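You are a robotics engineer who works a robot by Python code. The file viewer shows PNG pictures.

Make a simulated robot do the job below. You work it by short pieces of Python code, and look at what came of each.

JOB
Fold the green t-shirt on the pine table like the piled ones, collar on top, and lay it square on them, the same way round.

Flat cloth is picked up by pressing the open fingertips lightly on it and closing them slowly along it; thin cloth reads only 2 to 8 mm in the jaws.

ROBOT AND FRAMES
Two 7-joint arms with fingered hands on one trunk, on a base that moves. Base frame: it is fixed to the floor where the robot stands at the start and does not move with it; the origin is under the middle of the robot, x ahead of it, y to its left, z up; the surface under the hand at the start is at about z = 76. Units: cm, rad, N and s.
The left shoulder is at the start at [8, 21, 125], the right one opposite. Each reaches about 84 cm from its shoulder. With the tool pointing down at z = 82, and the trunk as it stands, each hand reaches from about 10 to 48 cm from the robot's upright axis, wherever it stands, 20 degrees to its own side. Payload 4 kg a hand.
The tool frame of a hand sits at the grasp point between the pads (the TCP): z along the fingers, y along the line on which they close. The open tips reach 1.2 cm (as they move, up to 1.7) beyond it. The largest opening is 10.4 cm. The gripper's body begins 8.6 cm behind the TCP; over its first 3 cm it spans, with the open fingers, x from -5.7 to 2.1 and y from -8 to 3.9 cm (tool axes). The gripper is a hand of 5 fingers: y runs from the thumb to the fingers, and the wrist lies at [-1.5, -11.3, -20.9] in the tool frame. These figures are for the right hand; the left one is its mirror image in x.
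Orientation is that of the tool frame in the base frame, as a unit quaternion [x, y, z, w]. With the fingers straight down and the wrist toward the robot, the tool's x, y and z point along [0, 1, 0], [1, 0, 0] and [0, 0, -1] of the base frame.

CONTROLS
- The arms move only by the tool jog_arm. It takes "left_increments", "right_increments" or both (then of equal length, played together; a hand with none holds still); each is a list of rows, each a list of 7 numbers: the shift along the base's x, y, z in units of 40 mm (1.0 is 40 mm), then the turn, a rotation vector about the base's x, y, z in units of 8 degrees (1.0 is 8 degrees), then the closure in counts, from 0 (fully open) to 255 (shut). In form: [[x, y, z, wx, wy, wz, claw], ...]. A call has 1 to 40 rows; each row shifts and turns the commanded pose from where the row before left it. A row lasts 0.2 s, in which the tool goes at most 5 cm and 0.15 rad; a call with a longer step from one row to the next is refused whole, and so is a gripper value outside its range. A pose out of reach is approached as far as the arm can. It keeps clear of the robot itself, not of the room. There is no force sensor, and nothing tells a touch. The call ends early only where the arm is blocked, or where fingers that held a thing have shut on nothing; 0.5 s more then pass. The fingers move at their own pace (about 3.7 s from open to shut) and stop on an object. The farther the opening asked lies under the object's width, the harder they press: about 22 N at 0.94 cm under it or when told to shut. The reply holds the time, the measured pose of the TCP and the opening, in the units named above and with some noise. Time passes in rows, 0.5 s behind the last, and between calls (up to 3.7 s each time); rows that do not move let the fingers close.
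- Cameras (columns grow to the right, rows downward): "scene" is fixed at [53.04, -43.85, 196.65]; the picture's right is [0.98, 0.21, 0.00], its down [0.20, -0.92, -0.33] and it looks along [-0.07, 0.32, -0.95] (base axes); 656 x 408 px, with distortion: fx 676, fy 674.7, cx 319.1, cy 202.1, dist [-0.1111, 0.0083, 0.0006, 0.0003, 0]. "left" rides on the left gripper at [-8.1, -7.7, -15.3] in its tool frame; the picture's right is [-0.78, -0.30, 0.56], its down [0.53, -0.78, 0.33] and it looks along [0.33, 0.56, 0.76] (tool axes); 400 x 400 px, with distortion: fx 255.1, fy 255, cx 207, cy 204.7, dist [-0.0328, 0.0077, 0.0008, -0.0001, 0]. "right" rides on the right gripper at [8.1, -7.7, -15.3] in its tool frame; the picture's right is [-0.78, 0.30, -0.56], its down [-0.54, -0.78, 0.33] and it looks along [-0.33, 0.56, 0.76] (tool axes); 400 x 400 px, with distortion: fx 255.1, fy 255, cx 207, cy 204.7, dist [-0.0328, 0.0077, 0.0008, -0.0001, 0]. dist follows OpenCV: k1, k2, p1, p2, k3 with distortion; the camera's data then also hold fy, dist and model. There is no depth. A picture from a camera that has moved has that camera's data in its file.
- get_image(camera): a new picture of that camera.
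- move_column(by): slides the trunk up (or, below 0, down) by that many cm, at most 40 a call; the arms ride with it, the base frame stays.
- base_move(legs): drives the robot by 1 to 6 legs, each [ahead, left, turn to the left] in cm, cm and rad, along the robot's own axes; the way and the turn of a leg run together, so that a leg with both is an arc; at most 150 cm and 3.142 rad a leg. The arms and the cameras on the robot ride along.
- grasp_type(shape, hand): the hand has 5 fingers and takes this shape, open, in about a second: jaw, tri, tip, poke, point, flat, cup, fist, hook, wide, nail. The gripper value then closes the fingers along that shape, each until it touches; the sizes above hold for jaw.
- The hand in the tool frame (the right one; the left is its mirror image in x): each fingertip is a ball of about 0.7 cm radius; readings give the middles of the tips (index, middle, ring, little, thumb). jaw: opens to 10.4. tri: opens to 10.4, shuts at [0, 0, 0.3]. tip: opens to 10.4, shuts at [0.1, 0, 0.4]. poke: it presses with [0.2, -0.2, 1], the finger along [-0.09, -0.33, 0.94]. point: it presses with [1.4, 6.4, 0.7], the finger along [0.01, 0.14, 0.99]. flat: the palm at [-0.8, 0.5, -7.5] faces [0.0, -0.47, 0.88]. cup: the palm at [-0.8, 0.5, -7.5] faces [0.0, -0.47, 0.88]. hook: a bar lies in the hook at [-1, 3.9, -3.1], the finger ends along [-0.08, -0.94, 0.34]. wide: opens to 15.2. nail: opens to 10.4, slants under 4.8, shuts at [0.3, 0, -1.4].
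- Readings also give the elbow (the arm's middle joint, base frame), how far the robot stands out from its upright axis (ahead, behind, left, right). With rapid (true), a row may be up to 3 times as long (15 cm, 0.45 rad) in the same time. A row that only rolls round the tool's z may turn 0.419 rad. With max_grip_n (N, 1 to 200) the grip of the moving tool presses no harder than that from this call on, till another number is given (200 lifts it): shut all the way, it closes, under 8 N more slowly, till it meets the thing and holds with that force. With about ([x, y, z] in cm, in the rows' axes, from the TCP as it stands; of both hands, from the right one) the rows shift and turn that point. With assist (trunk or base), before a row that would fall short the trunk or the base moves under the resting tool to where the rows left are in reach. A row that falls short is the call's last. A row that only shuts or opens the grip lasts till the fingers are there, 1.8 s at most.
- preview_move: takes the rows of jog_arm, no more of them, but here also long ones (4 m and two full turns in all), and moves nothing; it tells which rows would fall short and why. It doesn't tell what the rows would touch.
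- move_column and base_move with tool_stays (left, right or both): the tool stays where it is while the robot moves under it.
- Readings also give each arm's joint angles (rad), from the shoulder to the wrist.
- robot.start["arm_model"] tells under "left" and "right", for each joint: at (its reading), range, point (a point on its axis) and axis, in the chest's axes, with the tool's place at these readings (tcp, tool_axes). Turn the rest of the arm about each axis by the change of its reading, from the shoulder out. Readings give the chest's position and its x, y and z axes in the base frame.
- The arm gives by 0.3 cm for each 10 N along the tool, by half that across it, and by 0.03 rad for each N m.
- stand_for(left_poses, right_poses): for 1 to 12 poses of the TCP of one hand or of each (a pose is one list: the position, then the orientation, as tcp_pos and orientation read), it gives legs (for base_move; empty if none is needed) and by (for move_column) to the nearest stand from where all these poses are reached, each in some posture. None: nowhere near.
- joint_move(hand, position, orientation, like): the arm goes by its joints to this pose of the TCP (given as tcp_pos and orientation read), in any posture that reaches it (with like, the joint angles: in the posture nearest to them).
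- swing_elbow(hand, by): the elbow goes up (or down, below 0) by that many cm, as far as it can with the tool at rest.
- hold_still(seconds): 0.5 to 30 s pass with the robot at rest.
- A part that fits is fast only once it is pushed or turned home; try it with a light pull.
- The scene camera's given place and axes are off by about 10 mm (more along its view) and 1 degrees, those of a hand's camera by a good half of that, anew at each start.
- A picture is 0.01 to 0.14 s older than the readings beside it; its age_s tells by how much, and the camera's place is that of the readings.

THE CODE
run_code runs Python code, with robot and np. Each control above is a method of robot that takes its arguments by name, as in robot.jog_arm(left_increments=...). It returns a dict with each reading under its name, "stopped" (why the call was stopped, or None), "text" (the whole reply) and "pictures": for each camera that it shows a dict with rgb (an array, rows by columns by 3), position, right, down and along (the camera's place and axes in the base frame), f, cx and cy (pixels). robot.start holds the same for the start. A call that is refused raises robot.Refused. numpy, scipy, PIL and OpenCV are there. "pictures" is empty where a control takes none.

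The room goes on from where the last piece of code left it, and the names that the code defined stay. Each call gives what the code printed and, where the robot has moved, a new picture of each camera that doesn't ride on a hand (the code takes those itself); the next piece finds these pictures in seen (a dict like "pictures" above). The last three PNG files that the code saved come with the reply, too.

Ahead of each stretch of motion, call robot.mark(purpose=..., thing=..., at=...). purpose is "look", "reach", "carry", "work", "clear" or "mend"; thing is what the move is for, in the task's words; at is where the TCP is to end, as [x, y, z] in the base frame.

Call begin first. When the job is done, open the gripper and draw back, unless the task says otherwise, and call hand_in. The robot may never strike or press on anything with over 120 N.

Request:
begin()

```text
The code runs in /workdir/runs/start0.
t: 0.0
left_tcp_pos: [56.45, 2.45, 110.71]
left_orientation: [0.708, 0.707, -0.001, -0.001]
left_finger_gap: 10.36
left_shape: jaw
left_fingertips: [[-0.54, 5.76, 0.36], [1.16, 5.9, 0.37], [2.82, 6.07, -0.04], [4.26, 5.69, -1.84], [0.01, -5.89, 0.27]]
left_joint angles: [-0.829, 1.089, 0.595, 1.504, -0.724, -1.703, -0.054]
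left_elbow: [24.6, 1.2, 109.7]
right_tcp_pos: [37.97, -31.52, 100.99]
right_orientation: [0.707, 0.707, 0.0, -0.001]
right_finger_gap: 10.36
right_shape: jaw
right_fingertips: [[0.65, 5.79, 0.32], [-1.16, 5.89, 0.42], [-2.77, 5.9, 0.08], [-4.27, 5.72, -1.88], [-0.05, -5.94, 0.1]]
right_joint angles: [1.543, 0.602, -1.131, 2.255, 0.721, -1.716, 0.106]
right_elbow: [6.6, -37.3, 99.8]
trunk travel left (down, up): [-62.5, 21.5]
robot x, y, heading: [-0.49, 0.23, -0.005]
stands out: [64.0, 27.0, 30.0, 45.0]
chest position: [0.27, -0.16, 125.02]
chest axes: [[1.0, 0.0, -0.0021], [0.0, 1.0, 0.0013], [0.0021, -0.0013, 1.0]]
at 0 s; pictures: scene
```

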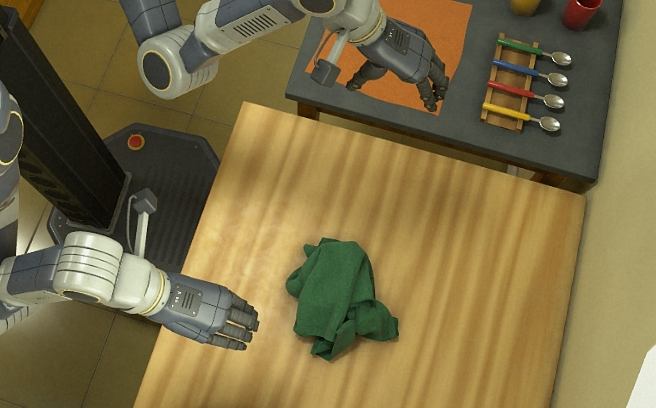

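```python
from PIL import Image
import cv2, json
print(robot.start.keys())
print(robot.start['arm_model'])
P={}
for c in ['scene','left','right']:
    r=robot.get_image(camera=c)
    print(r['text'])
    p=r['pictures'][c]
    P[c]=p
    print({k:v for k,v in p.items() if k!='rgb'})
    Image.fromarray(p['rgb']).resize((p['rgb'].shape[1]*2,p['rgb'].shape[0]*2),Image.LANCZOS).save(f'{c}.png')
```

```text
dict_keys(['stopped', 'text', 't', 'left_tcp_pos', 'left_orientation', 'left_finger_gap', 'left_shape', 'left_fingertips', 'left_joint angles', 'left_elbow', 'right_tcp_pos', 'right_orientation', 'right_finger_gap', 'right_shape', 'right_fingertips', 'right_joint angles', 'right_elbow', 'trunk travel left (down, up)', 'robot x, y, heading', 'stands out', 'chest position', 'chest axes', 'pictures', 'arm_model'])
{'left': {'at': [-0.82816, 1.08978, 0.59603, 1.5043, -0.72484, -1.70309, -0.05463], 'range': [[-1.8675, 1.8675], [-1.15192, 2.16421], [-2.56563, 2.56563], [0.03491, 2.56563], [-2.86234, 2.86234], [-2.00713, 2.00713], [-3.00197, 3.00197]], 'point': [[7.72, 21.17, 7.0], [7.73, 21.16, 0.0], [13.14, 15.28, -4.15], [24.41, 1.36, -15.29], [30.11, 3.2, -7.52], [44.58, 4.32, 6.81], [48.81, 4.29, 1.23]], 'axis': [[-0.0021, 0.0013, 1.0], [-0.7367, -0.6762, -0.0007], [-0.6005, 0.6538, 0.4605], [-0.4352, -0.7503, 0.4977], [-0.7093, -0.0547, -0.7028], [0.0418, -0.9985, 0.0356], [-0.604, 0.0031, 0.797]], 'slides': [False, False, False, False, False, False, False], 'tcp': [55.98, 2.74, -14.07], 'tool_axes': [[0.0017, 1.0, -0.0026], [1.0, -0.0017, 0.0027], [0.0027, -0.0026, -1.0]]}, 'right': {'at': [1.54374, 0.60196, -1.13045, 2.25549, 0.72152, -1.71601, 0.10594], 'range': [[-1.8675, 1.8675], [-1.15192, 2.16421], [-2.56563, 2.56563], [0.03491, 2.56563], [-2.86234, 2.86234], [-2.00713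, 2.00713], [-3.00197, 3.00197]], 'point': [[7.72, -20.83, 7.05], [7.73, -20.84, 0.05], [7.89, -25.94, -7.36], [6.42, -37.2, -25.14], [11.93, -34.89, -17.36], [26.14, -32.73, -2.88], [30.37, -32.74, -8.46]], 'axis': [[0.0021, -0.0013, -1.0], [-0.9996, -0.0271, -0.0021], [0.0171, -0.5671, -0.8235], [-0.407, -0.7562, 0.5123], [0.6967, 0.1058, 0.7096], [0.0846, -0.9943, 0.0652], [0.6041, -0.0009, -0.7969]], 'slides': [False, False, False, False, False, False, False], 'tcp': [37.54, -31.25, -23.78], 'tool_axes': [[-0.0003, 1.0, -0.0013], [1.0, 0.0003, 0.0028], [0.0028, -0.0013, -1.0]]}}
taken
{'position': array([ 53.04, -43.85, 196.65]), 'right': array([0.9766, 0.215 , 0.    ]), 'down': array([ 0.2032, -0.923 , -0.3268]), 'along': array([-0.0703,  0.3191, -0.9451]), 'f': 676.0, 'cx': 319.1, 'cy': 202.1, 'fy': 674.7, 'dist': array([-0.1111,  0.0083,  0.0006,  0.0003,  0.    ]), 'model': 'radial', 'age_s': 0.051}
taken
{'position': array([ 48.83,  -5.63, 125.98]), 'right': array([-0.299 , -0.7756, -0.5559]), 'down': array([-0.7757,  0.5368, -0.3317]), 'along': array([ 0.5557,  0.3321, -0.7622]), 'f': 255.1, 'cx': 207.0, 'cy': 204.7, 'fy': 255.0, 'dist': array([-0.0328,  0.0077,  0.0008, -0.0001,  0.    ]), 'model': 'radial', 'age_s': 0.047}
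taken
{'position': array([ 30.29, -23.38, 116.35]), 'right': array([ 0.2962, -0.7765,  0.556 ]), 'down': array([-0.7775, -0.5341, -0.3318]), 'along': array([ 0.5547, -0.3341, -0.7621]), 'f': 255.1, 'cx': 207.0, 'cy': 204.7, 'fy': 255.0, 'dist': array([-0.0328,  0.0077,  0.0008, -0.0001,  0.    ]), 'model': 'radial', 'age_s': 0.039}
at 0 s; pictures: scene.png, left.png, right.png
```

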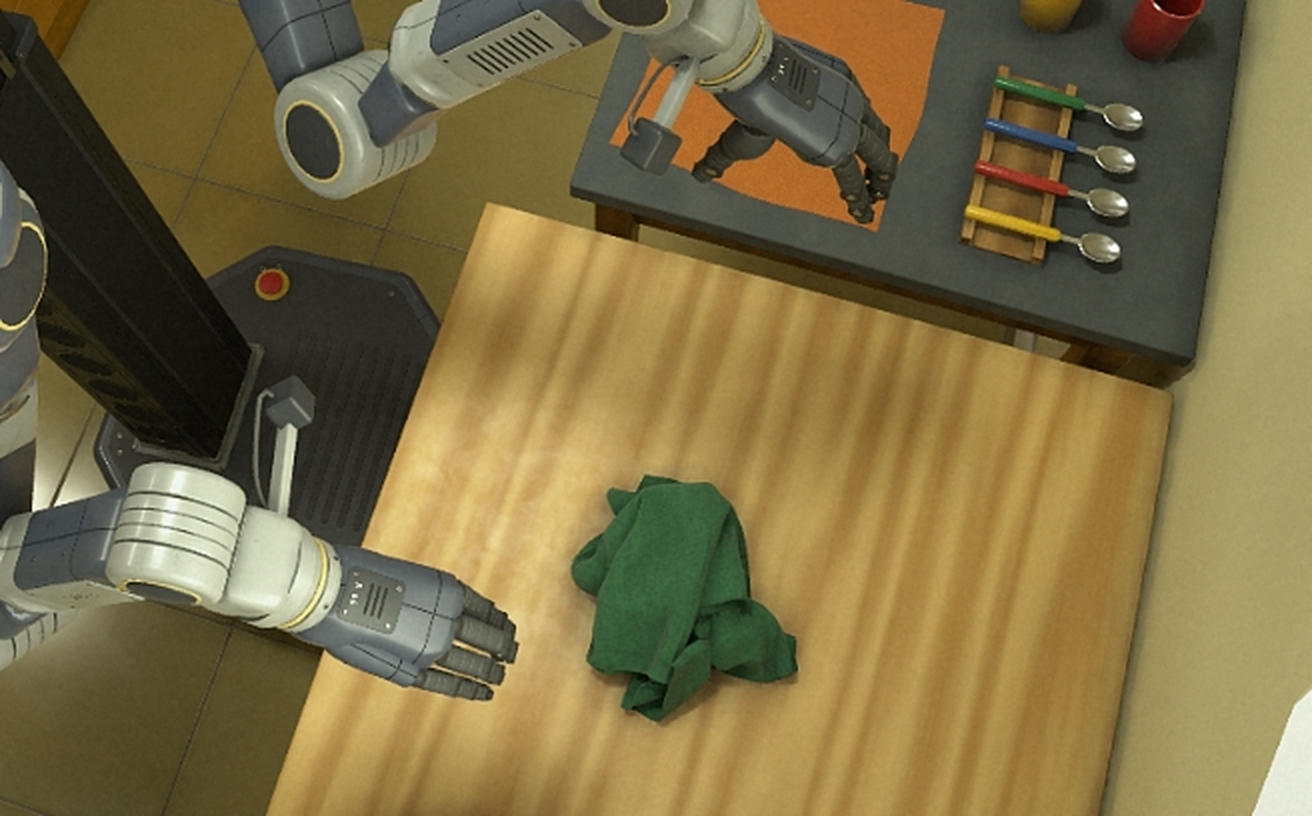

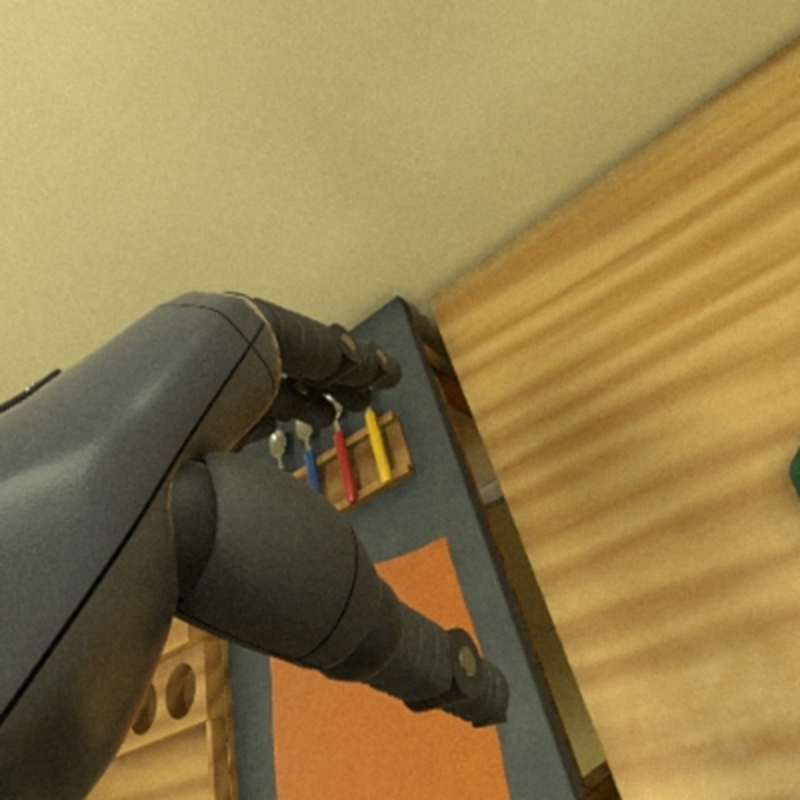

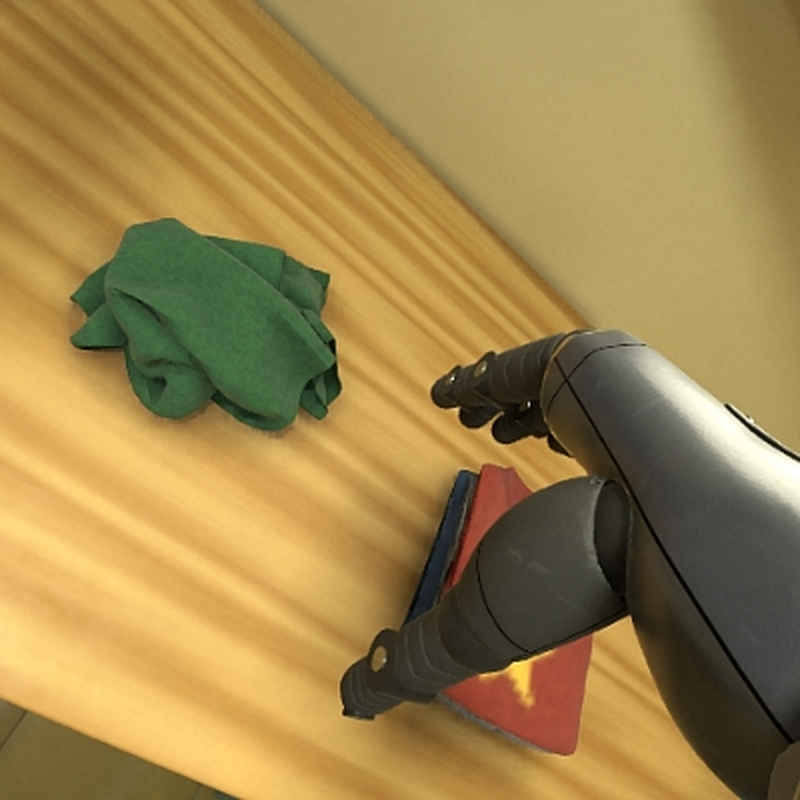

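```python
from scipy.spatial.transform import Rotation as Rot
def K(p): return np.array([[p['f'],0,p['cx']],[0,p.get('fy',p['f']),p['cy']],[0,0,1.]])
def Rm(p): return np.array([p['right'],p['down'],p['along']],float)
def ray(p,uv):
    uv=np.array(uv,float).reshape(-1,1,2)
    n=cv2.undistortPoints(uv,K(p),np.array(p['dist'],float)).reshape(-1,2)
    d=np.c_[n,np.ones(len(n))]@Rm(p)
    return d/np.linalg.norm(d,axis=1)[:,None]
def onz(p,uv,z):
    d=ray(p,uv); o=np.array(p['position'],float)
    return o+d*((z-o[2])/d[:,2])[:,None]
def proj(p,X):
    X=np.array(X,float).reshape(-1,3)
    c=(X-np.array(p['position']))@Rm(p).T
    x=c[:,0]/c[:,2]; y=c[:,1]/c[:,2]
    k1,k2,p1,p2,k3=p['dist']
    r2=x*x+y*y; f=1+k1*r2+k2*r2**2+k3*r2**3
    xd=x*f+2*p1*x*y+p2*(r2+2*x*x); yd=y*f+p1*(r2+2*y*y)+2*p2*x*y
    uv=np.c_[p['f']*xd+p['cx'],p.get('fy',p['f'])*yd+p['cy']]
    uv[(c[:,2]<=0)|(r2>2.5)]=-1e4
    return uv
def tri(obs):
    A=np.zeros((3,3));b=np.zeros(3)
    for p,uv in obs:
        d=ray(p,uv)[0];M=np.eye(3)-np.outer(d,d);A+=M;b+=M@np.array(p['position'])
    X=np.linalg.solve(A,b)
    return X,[np.linalg.norm(np.cross(X-np.array(p['position']),ray(p,uv)[0])) for p,uv in obs]
def ortho(p,z,xr=(20,100),yr=(-90,10),s=10,grid=True,name=None,step=10):
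    # picture: up = +x, left = +y
    H=int((xr[1]-xr[0])*s);W=int((yr[1]-yr[0])*s)
    xs=xr[1]-(np.arange(H)+.5)/s; ys=yr[1]-(np.arange(W)+.5)/s
    X=np.stack([np.repeat(xs,W),np.tile(ys,H),np.full(H*W,z)],1)
    uv=proj(p,X).astype(np.float32)
    im=cv2.remap(p['rgb'],uv[:,0].reshape(H,W),uv[:,1].reshape(H,W),cv2.INTER_CUBIC)
    im=np.ascontiguousarray(im)
    if grid:
        ov=im.copy()
        for x in range(int(np.ceil(xr[0]/step))*step,int(xr[1])+1,step):
            r=int((xr[1]-x)*s);cv2.line(ov,(0,r),(W,r),(255,255,255),1);cv2.putText(im,str(x),(2,r-2),0,.45,(0,255,255),1);cv2.putText(ov,str(x),(2,r-2),0,.45,(0,255,255),1)
        for y in range(int(np.ceil(yr[0]/step))*step,int(yr[1])+1,step):
            c=int((yr[1]-y)*s);cv2.line(ov,(c,0),(c,H),(255,255,255),1);cv2.putText(im,str(y),(c+2,12),0,.45,(0,255,255),1);cv2.putText(ov,str(y),(c+2,12),0,.45,(0,255,255),1)
        im=cv2.addWeighted(ov,.3,im,.7,0)
    if name: Image.fromarray(im).save(name)
    return im
P0=dict(P)
print(tri([(P['scene'],(1172/2,393/2)),(P['left'],(431/2,301/2))]))
print('dark',tri([(P['scene'],(1195/2,360/2)),(P['left'],(399/2,297/2))]))
print('shirt',tri([(P['scene'],(798/2,673/2)),(P['right'],(330/2,274/2))]))
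print(tri([(P['scene'],(607/2,492/2)),(P['right'],(71/2,340/2))]))
print(tri([(P['scene'],(645/2,476/2)),(P['right'],(70/2,297/2))]))
ortho(P['scene'],76,name='a.png',xr=(15,105),yr=(-100,20))
ortho(P['right'],76,name='b.png',xr=(15,105),yr=(-100,20))
ortho(P['left'],76,name='c.png',xr=(15,105),yr=(-60,60))
```

```text
(array([91.59495872,  5.90419138, 83.2573144 ]), [np.float64(0.009856433406991348), np.float64(0.00985643340697905)])
dark (array([92.47373882,  8.34178115, 86.05380061]), [np.float64(0.058687612713306525), np.float64(0.05868761271330611)])
shirt (array([ 62.79584767, -25.96701775,  81.59406222]), [np.float64(0.3154889360459201), np.float64(0.3154889360459057)])
(array([ 43.78673955, -14.93988579,  84.42643499]), [np.float64(0.5737397876774986), np.float64(0.5737397876775014)])
(array([ 46.64717721, -12.74997207,  83.31510268]), [np.float64(0.7872356853683106), np.float64(0.787235685368307)])
at 0 s; pictures: a.png, b.png, c.png
```

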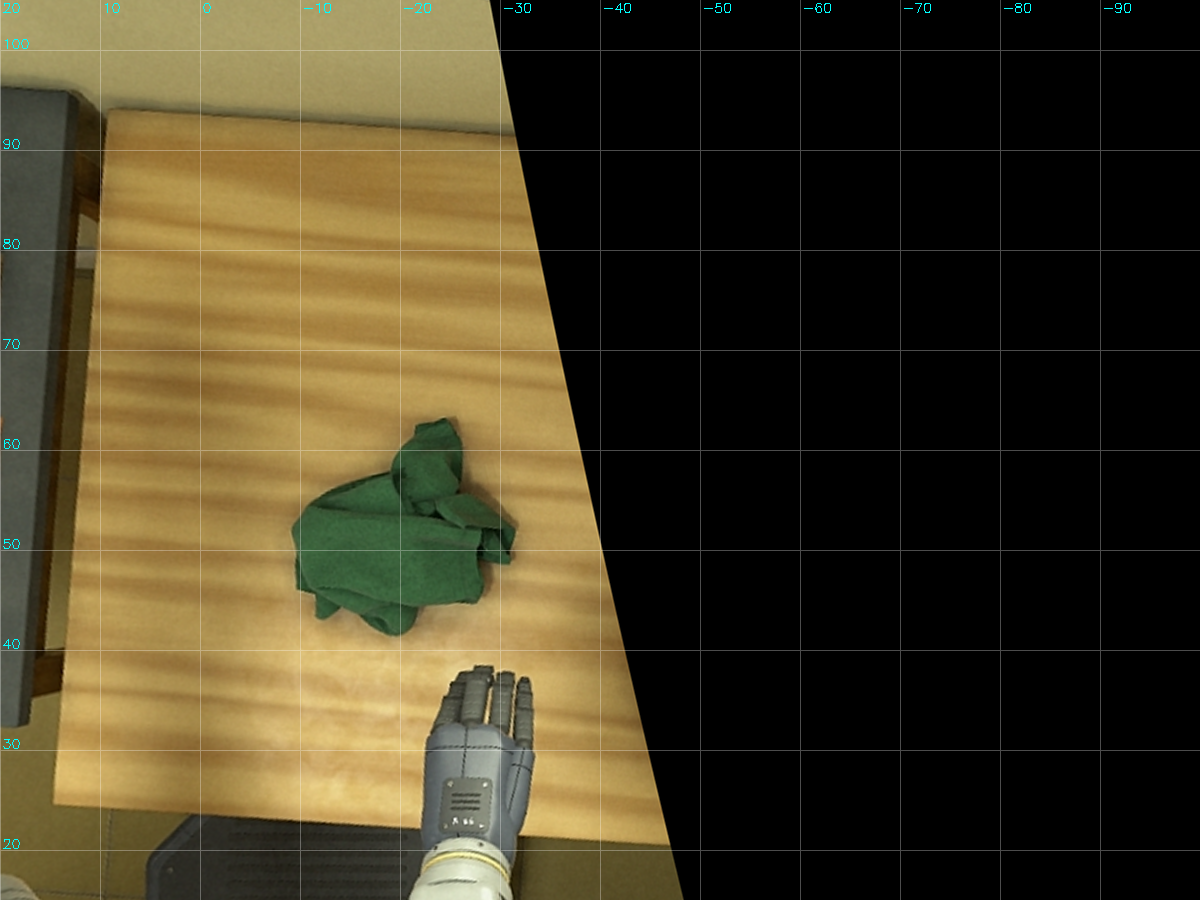

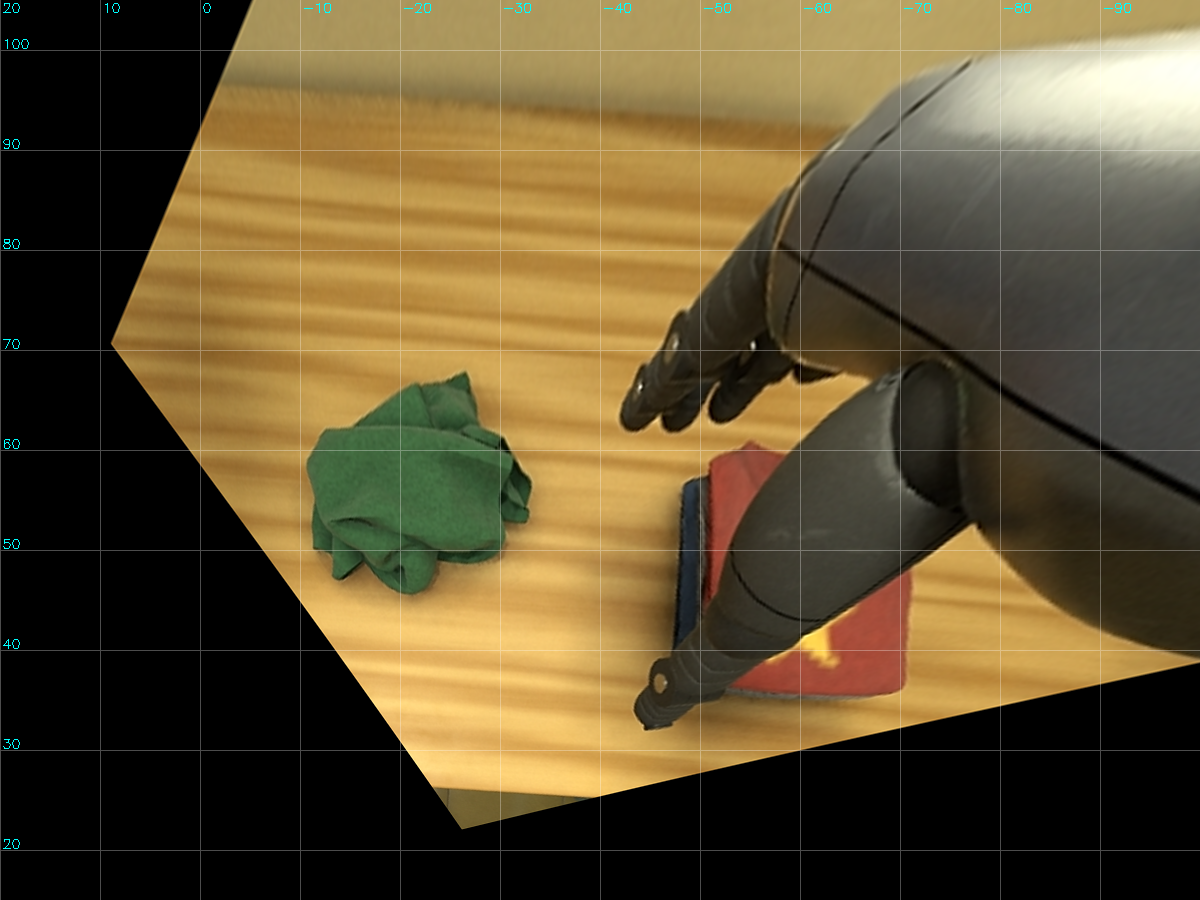

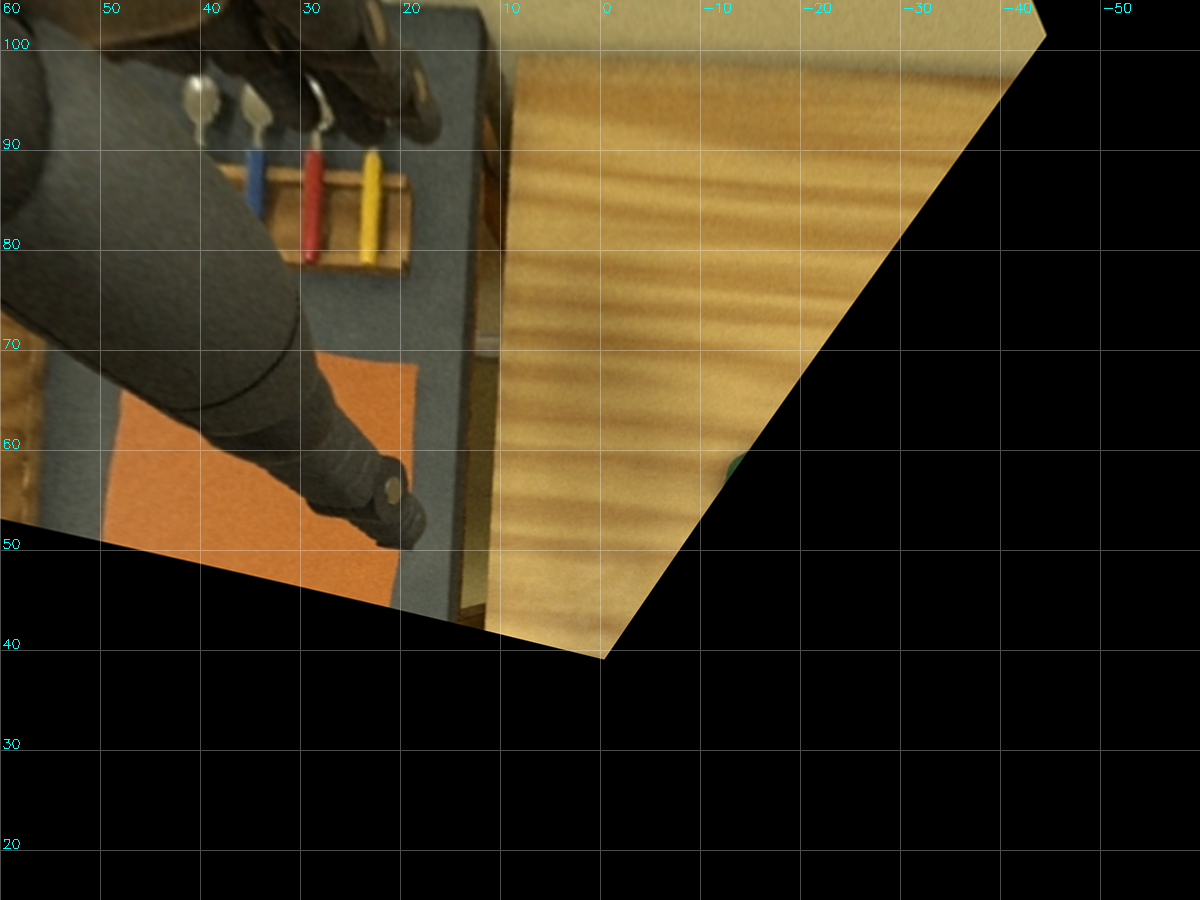

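```python
def tips(r,h):
    R=Rot.from_quat(r[h+'_orientation']).as_matrix()
    return np.array(r[h+'_tcp_pos'])+np.array(r[h+'_fingertips'])@R.T
def crop(p,box,s,name=None,pts=None,ticks=True):
    x0,y0,x1,y1=box
    im=cv2.resize(p['rgb'][y0:y1,x0:x1],None,fx=s,fy=s,interpolation=cv2.INTER_CUBIC)
    im=np.ascontiguousarray(im)
    if pts is not None:
        for u,v in pts:
            cv2.circle(im,(int((u-x0+.5)*s),int((v-y0+.5)*s)),3,(255,0,0),-1)
    if ticks:
        st=10 if s>=5 else 20
        for u in range((x0//st+1)*st,x1,st):
            c=int((u-x0+.5)*s);cv2.line(im,(c,0),(c,6),(0,255,255),1);cv2.putText(im,str(u),(c-12,18),0,.38,(0,255,255),1)
        for v in range((y0//st+1)*st,y1,st):
            c=int((v-y0+.5)*s);cv2.line(im,(0,c),(6,c),(0,255,255),1);cv2.putText(im,str(v),(8,c+4),0,.38,(0,255,255),1)
    if name: Image.fromarray(im).save(name)
    return im
def avg(c,n=6):
    ps=[robot.get_image(camera=c)['pictures'][c] for _ in range(n)]
    p=dict(ps[-1]);p['rgb']=np.mean([q['rgb'].astype(float) for q in ps],0).round().astype(np.uint8)
    for k in ['position','right','down','along']: p[k]=np.mean([q[k] for q in ps],0)
    return p
P0={c:avg(c) for c in P}
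S=robot.start
tl,tr=tips(S,'left'),tips(S,'right')
print(proj(P0['scene'],tl),proj(P0['scene'],tr))
a=crop(P0['scene'],(200,270,300,370),6,pts=proj(P0['scene'],tr))
b=crop(P0['scene'],(335,30,465,130),6,pts=proj(P0['scene'],tl))
Image.fromarray(np.hstack([a,b])).save('a.png')
a=crop(P0['right'],(150,150,330,380),4,pts=proj(P0['right'],tr))
b=crop(P0['left'],(100,150,280,380),4,pts=proj(P0['left'],tl))
Image.fromarray(np.hstack([a,b])).save('b.png')
def enh(im,lo=1,hi=99):
    g=im.astype(float)
    m=(g[...,1]>g[...,0]*1.15)
    v=g[...,1]
    a,b=np.percentile(v[m],[lo,hi])
    o=np.clip((v-a)/(b-a),0,1)*255
    out=im.copy()
    out[m]=np.stack([o*.8,o,o*.8],-1)[m].astype(np.uint8)
    return out
a=crop(P0['scene'],(275,225,410,370),6)
b=crop(P0['right'],(25,90,180,235),6)
Image.fromarray(np.hstack([enh(a),enh(b)])).save('c.png')
```

```text
[[451.26178213 116.78164084]
 [453.95680534 106.60320292]
 [457.33628938  95.4643666 ]
 [458.58491481  80.16738811]
 [371.75503748  96.90305316]] [[274.89154846 325.25253693]
 [272.63954671 337.9665934 ]
 [269.87000455 348.87702153]
 [265.04095434 357.65444513]
 [193.92285006 311.76502835]]
at 0 s; pictures: a.png, b.png, c.png
```

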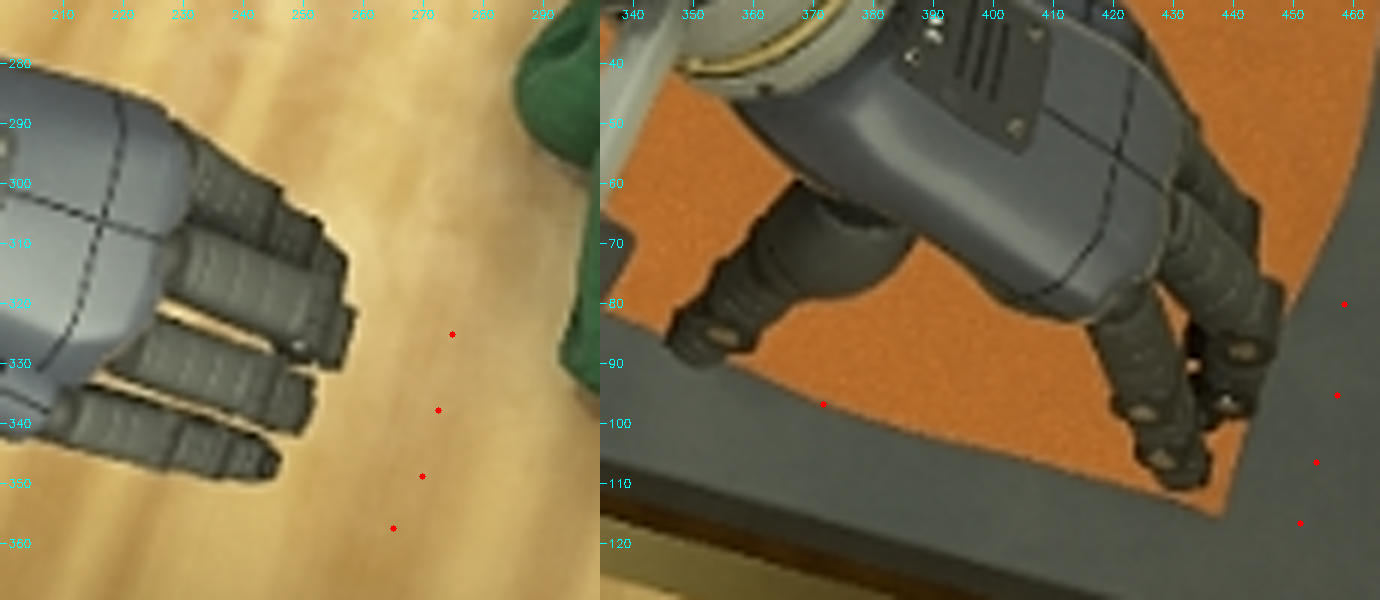

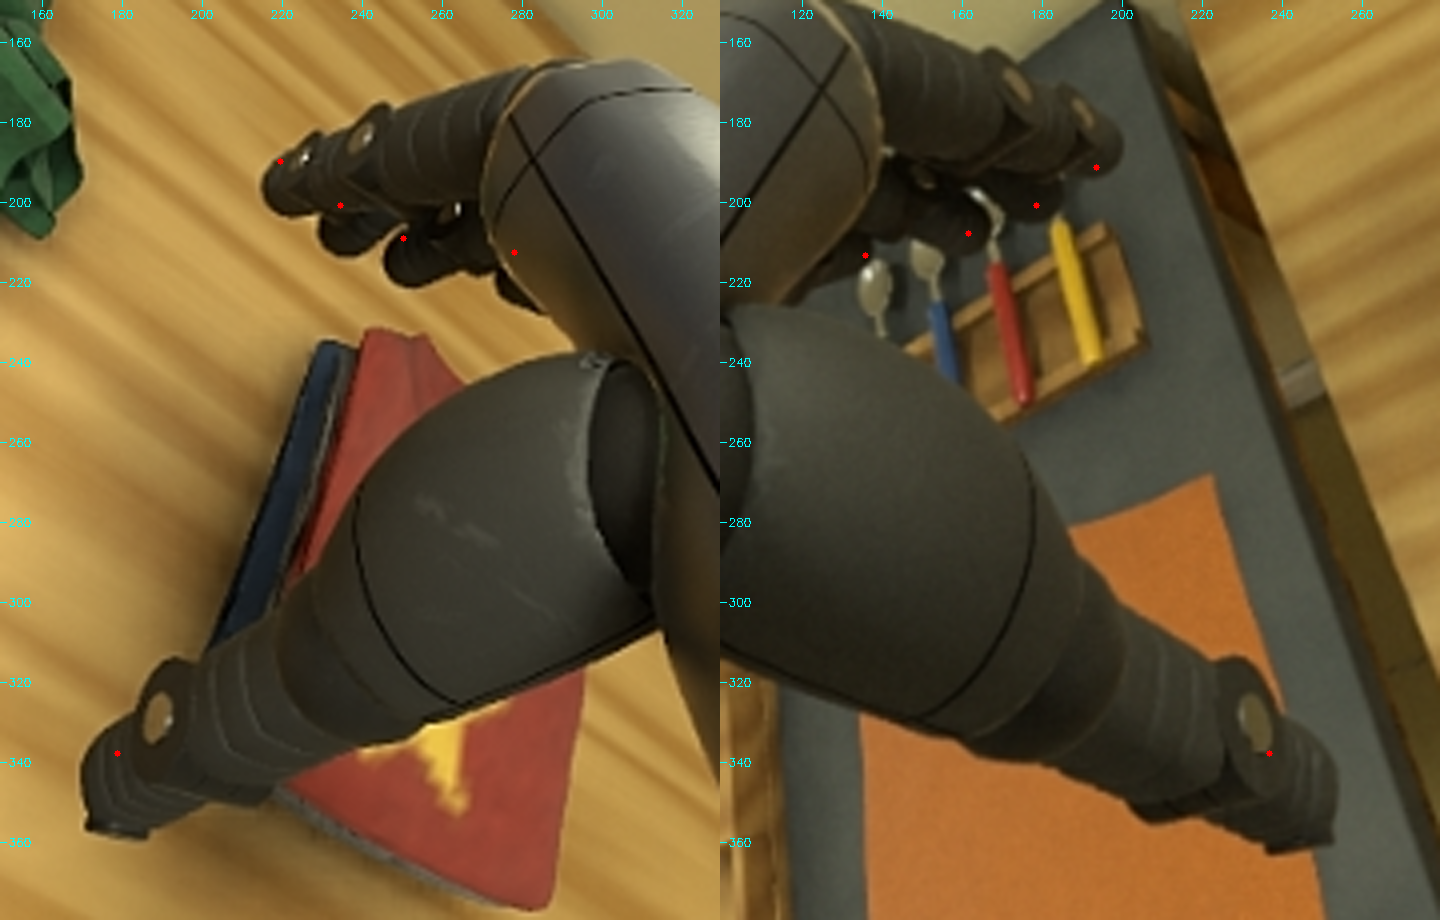

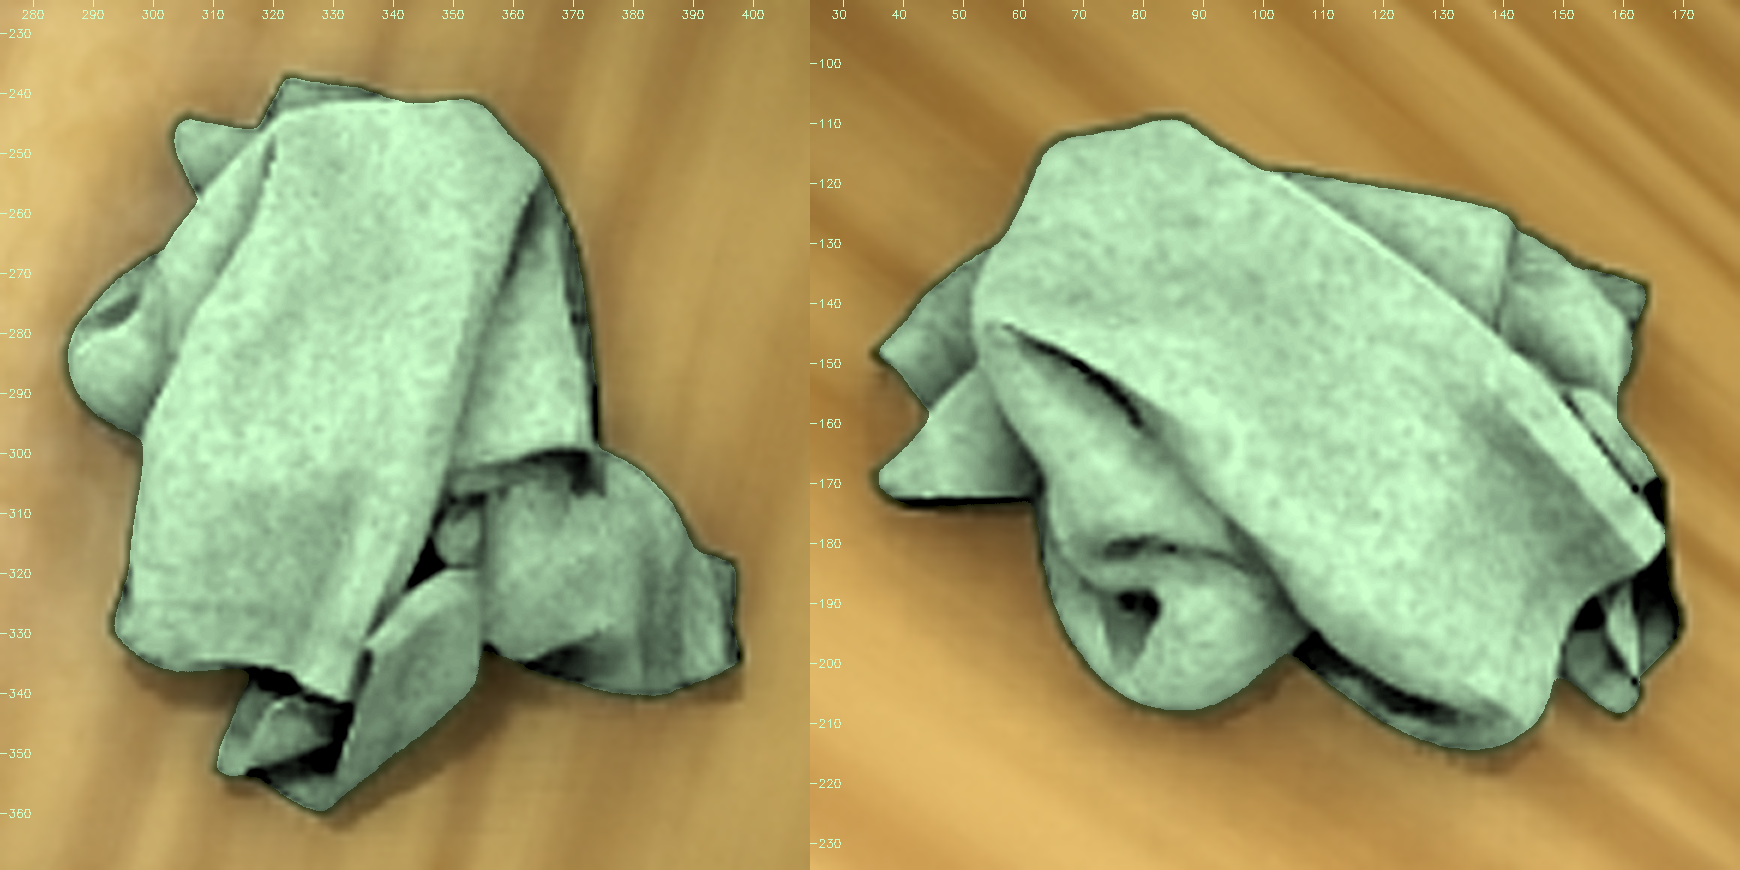

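```python
crop(P0['scene'],(400,0,620,220),5,'a.png')
crop(P0['left'],(120,130,300,330),6,'b.png')
crop(P0['scene'],(225,20,405,130),6,'c.png')
```

```text
at 0 s; pictures: a.png, b.png, c.png
```

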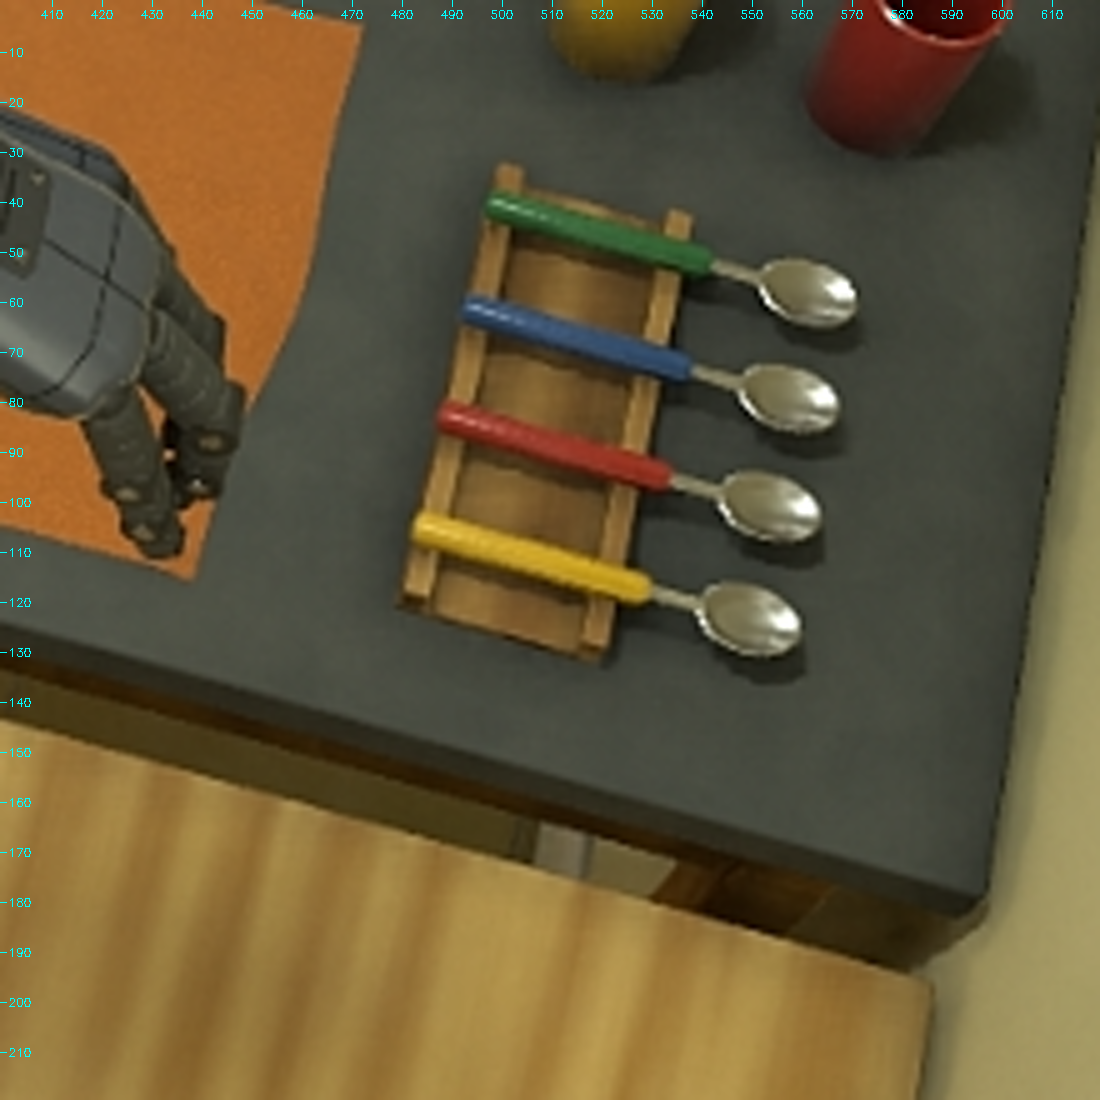

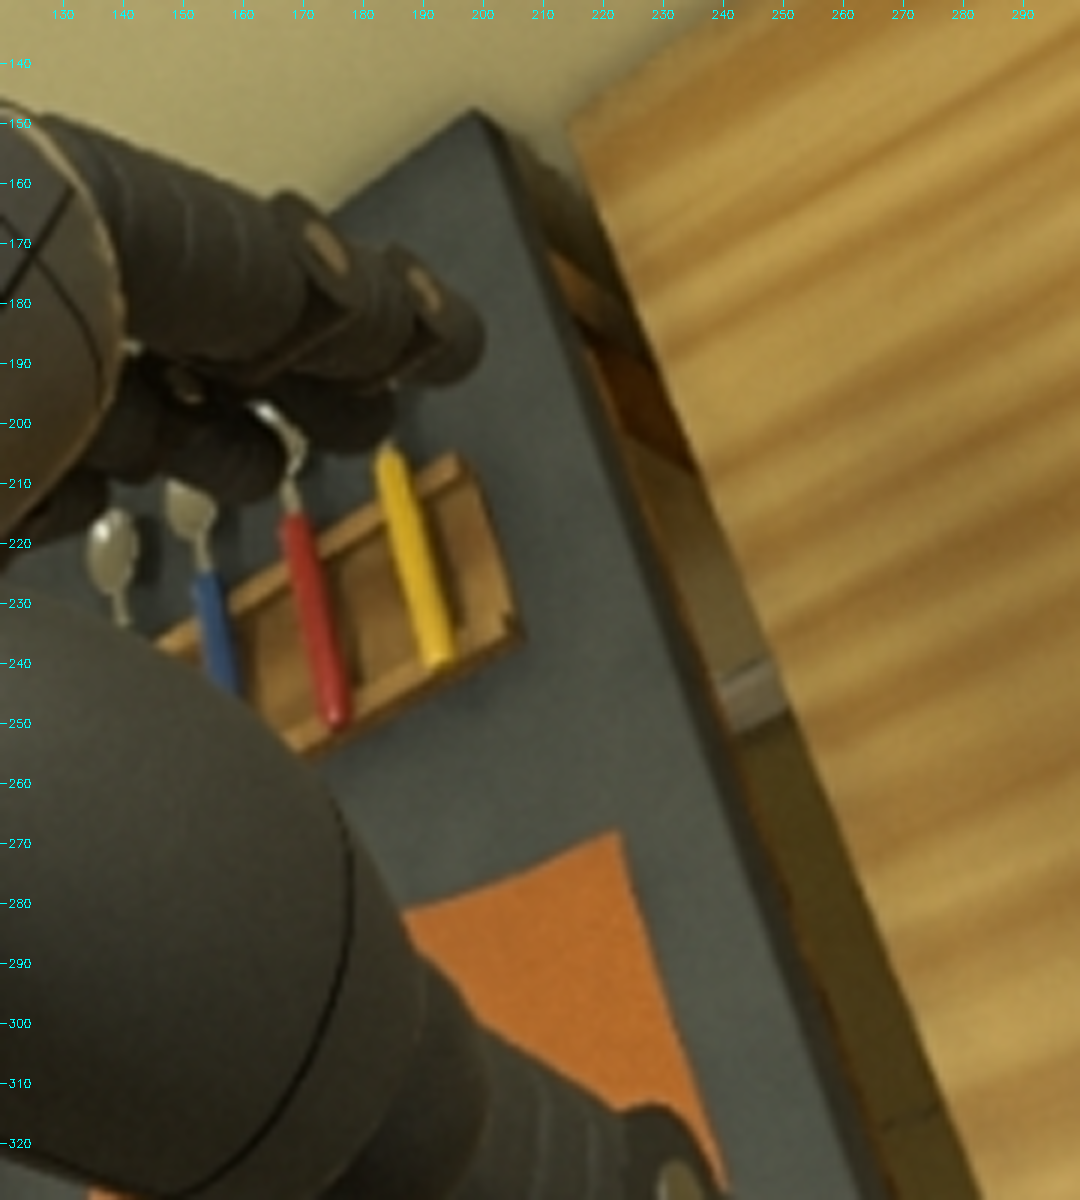

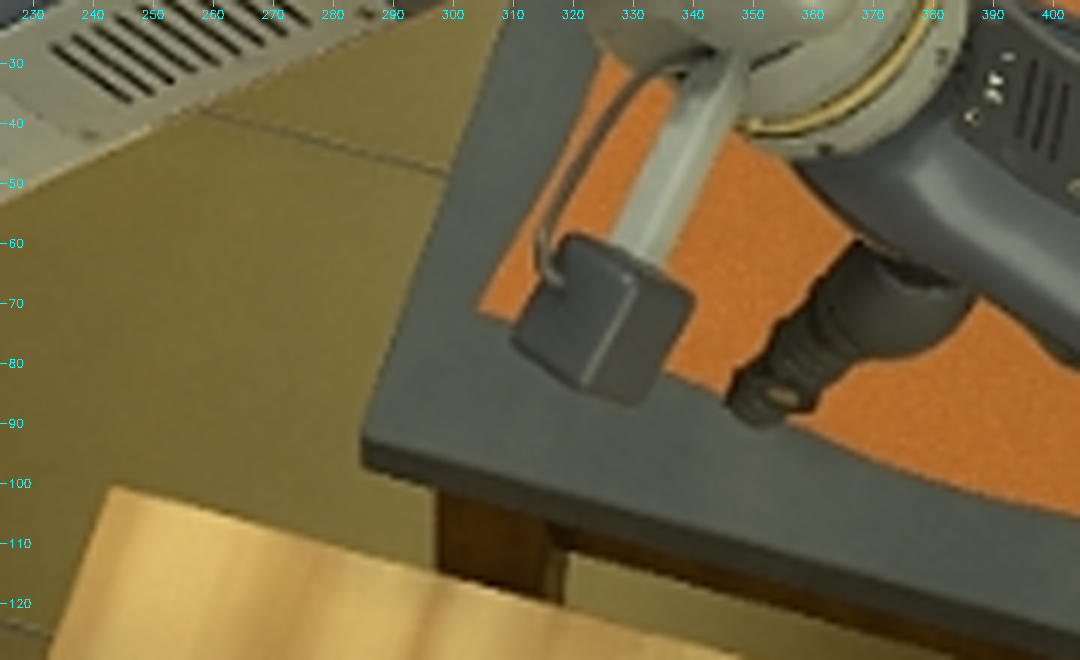

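```python
from scipy.optimize import least_squares
for c in P0: P0[c]['cam']=c
CAL={c:np.zeros(6) for c in ['scene','left','right']}
def cor(p,cal=None):
    v=(cal or CAL)[p['cam']]
    R=Rm(p); U,_,Vt=np.linalg.svd(R); R=U@Vt
    q=dict(p); q['position']=np.array(p['position'])+v[:3]@R
    R2=Rot.from_rotvec(v[3:]).as_matrix()@R
    q['right'],q['down'],q['along']=R2
    return q
sc,le,ri=P0['scene'],P0['left'],P0['right']
KN=[(sc,(431,105.5),tl[0],1.5),(sc,(351,85.5),tl[4],1.5),(sc,(241,345),tr[3],2),(sc,(250,326),tr[1],3),(sc,(434.5,96),tl[1],2),
    (ri,(222,196),tr[0],1.5),(ri,(236.5,206.5),tr[1],1.5),(ri,(253,214),tr[2],1.5),(ri,(181,346),tr[4],2.5),
    (le,(193,186),tl[0],1.5),(le,(178.5,197.5),tl[1],1.5),(le,(160.5,205.5),tl[2],1.5),(le,(242.5,348),tl[4],2.5)]
UN={'or':[(sc,(438,115.3)),(le,(222.5,267.5))],
    'ye':[(sc,(483.5,105)),(le,(192.8,239))],'yf':[(sc,(529.5,117.5)),(le,(184.3,204.5))],
    're':[(sc,(488,82.5)),(le,(175.5,249.5))],'rf':[(sc,(533.5,95)),(le,(168.3,215))],
    'bf':[(sc,(537.5,73.5)),(le,(153.5,225))],'gs':[(sc,(561,58)),(le,(138,221.5))],
    'dk':[(sc,(596,178.5)),(le,(198.5,148.5))],
    's1':[(sc,(322.5,237.5)),(ri,(35,148.5))],'s2':[(sc,(304.5,245)),(ri,(36,170))],'s3':[(sc,(397,318)),(ri,(163.5,137))],
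    's4':[(sc,(332,341.5)),(ri,(167,179))],'s5':[(sc,(311.5,352.5)),(ri,(160,208))]}
def edgepts(p,a,b,n=8,w=4):
    g=cv2.GaussianBlur(p['rgb'].astype(np.float32),(0,0),.7)
    a=np.array(a,float);b=np.array(b,float);d=(b-a)/np.linalg.norm(b-a);nn=np.array([-d[1],d[0]])
    out=[]
    for t in np.linspace(0,1,n):
        c=a+(b-a)*t; s=np.arange(-w,w+.01,.25)
        pr=0
        for k in [-2,-1,0,1,2]:
            q=(c+k*d+s[:,None]*nn).astype(np.float32)
            pr=pr+cv2.remap(g,q[:,0][None],q[:,1][None],cv2.INTER_LINEAR)[0]
        v=pr[:,0]-.5*pr[:,2]
        gr=np.abs(v[4:]-v[:-4]); i=np.argmax(gr)
        out.append(c+s[i+2]*nn)
    return np.array(out)
ED=[(sc,edgepts(sc,(250,103),(575,194)),'L'),(sc,edgepts(sc,(240,110),(186,262)),'N'),(sc,edgepts(sc,(158,333),(137,400),3),'N'),(sc,edgepts(sc,(584,205),(552,400)),'F'),
    (le,edgepts(le,(222,168),(306,392)),'L'),(le,edgepts(le,(230,142),(395,22)),'F'),
    (ri,edgepts(ri,(5,352),(105,395),5),'N'),(ri,edgepts(ri,(132,6),(285,152)),'F')]
def solve(verbose=True):
    global CAL,TAB
    names=list(UN)
    X0=[tri([(cor(p),uv) for p,uv in UN[n]])[0] for n in names]
    x0=np.r_[CAL['scene'],CAL['left'],CAL['right'],TAB,np.ravel(X0)]
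    def res(x,parts=False):
        cal={'scene':x[:6],'left':x[6:12],'right':x[12:18]}; T=x[18:23]
        cache={}
        def C(p):
            if id(p) not in cache: cache[id(p)]=cor(p,cal)
            return cache[id(p)]
        r0=np.r_[x[:6]/[1,1,1.5,.017,.017,.017],x[6:12]/[.6,.6,.9,.01,.01,.01],x[12:18]/[.6,.6,.9,.01,.01,.01],(T[4]-76)/1.0]
        r1=np.concatenate([(proj(C(p),X)[0]-uv)/s for p,uv,X,s in KN])
        r2=np.concatenate([(proj(C(p),x[23+3*i:26+3*i])[0]-uv)/1.0 for i,n in enumerate(names) for p,uv in UN[n]])
        ex=np.array([np.cos(T[2]),np.sin(T[2]),0]);ey=np.array([-ex[1],ex[0],0]);o=np.array([T[0],T[1],T[4]])
        r3=[]
        for p,pts,e in ED:
            a,d={'L':(o,ex),'N':(o,ey),'F':(o+ex*T[3],ey)}[e]
            q=C(p);n=np.cross(a-q['position'],d);n/=np.linalg.norm(n)
            r3.append(ray(q,pts)@n*q['f']/(2. if e=='F' else 1.))
        r3=np.concatenate(r3)
        if parts: return r0,r1,r2,r3
        return np.r_[r0,r1,r2,r3]
    s=least_squares(res,x0,loss='soft_l1',x_scale='jac')
    x=s.x;CAL={'scene':x[:6],'left':x[6:12],'right':x[12:18]};TAB=x[18:23]
    if verbose:
        np.set_printoptions(precision=3,suppress=True,linewidth=150)
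        print(CAL,TAB)
        for r in res(x,True): print(np.round(r,1))
        for i,n in enumerate(names): print(n,x[23+3*i:26+3*i])
        cov=np.linalg.inv(s.jac.T@s.jac);print('sd',np.sqrt(np.diag(cov))[:23])
TAB=np.array([28,12,-.06,70,76.])
solve()
ortho(cor(sc),TAB[4],name='a.png',xr=(15,105),yr=(-100,20))
ortho(cor(ri),TAB[4],name='b.png',xr=(15,105),yr=(-100,20))
```

```text
{'scene': array([ 0.478,  0.696,  0.415,  0.011, -0.027,  0.011]), 'left': array([-0.147,  0.172,  1.487,  0.005, -0.002, -0.009]), 'right': array([-0.206, -0.223, -0.015, -0.012, -0.001,  0.002])} [29.118 13.116 -0.065 69.58  75.777]
[ 0.5  0.7  0.3  0.6 -1.6  0.6 -0.2  0.3  1.7  0.5 -0.2 -0.9 -0.3 -0.4 -0.  -1.2 -0.1  0.2 -0.2]
[-0.2  0.3  0.3 -0.4  0.1  0.2 -0.3 -0.  -0.5 -0.1 -0.1 -0.2  0.2 -0.  -0.4  0.5  0.3 -0.3  0.5  0.7 -0.4 -0.  -0.5 -0.3  0.3 -0.5]
[-0.1  0.2 -0.2  0.   0.  -0.1  0.1 -0.  -0.1  0.3 -0.4  0.1  0.  -0.1  0.1 -0.  -0.   0.2 -0.2  0.1 -0.  -0.   0.  -0.  -0.  -0.1  0.1 -0.1  0.1
 -0.2  0.3 -0.1  0.1 -0.3  0.2  0.2  0.1 -0.3  0.2  0.2 -0.6 12.1 -1.  -3.9  0.2 -0.3  0.2  0.3  0.1 -0.1  0.1  0.1]
[ 0.2 -0.   0.2  0.   0.  -0.1 -0.  -0.1  0.   0.3  0.3  0.  -0.1 -0.1 -0.  -0.2 -0.2 -0.1 -0.2 -0.   0.1  0.1 -0.   0.  -0.1  0.  -0.2 -0.1 -0.3
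  0.  -0.1  0.1  0.   0.2 -0.   0.1  0.1  0.2  0.3  0.2  0.2 -0.7  0.1 -0.3 -0.2  0.1  0.3  0.4  0.1  0.1  0.   0.  -0.4 -1.  -1.5  1.8]
or [66.898 16.426 80.25 ]
ye [74.789 19.47  82.579]
yf [83.768 18.855 82.671]
re [75.019 24.513 82.522]
rf [84.014 23.839 82.705]
bf [84.345 28.882 82.552]
gs [88.786 33.899 82.134]
dk [98.836 11.097 79.433]
s1 [ 50.491 -10.932  76.228]
s2 [ 47.592 -13.084  76.295]
s3 [ 66.688 -25.099  78.515]
s4 [ 56.124 -29.738  81.219]
s5 [ 53.128 -31.882  76.92 ]
sd [0.661 0.65  0.484 0.006 0.006 0.005 0.152 0.172 0.256 0.007 0.006 0.006 0.17  0.223 0.227 0.009 0.007 0.007 0.295 0.405 0.005 0.584 0.641]
at 0 s; pictures: a.png, b.png
```

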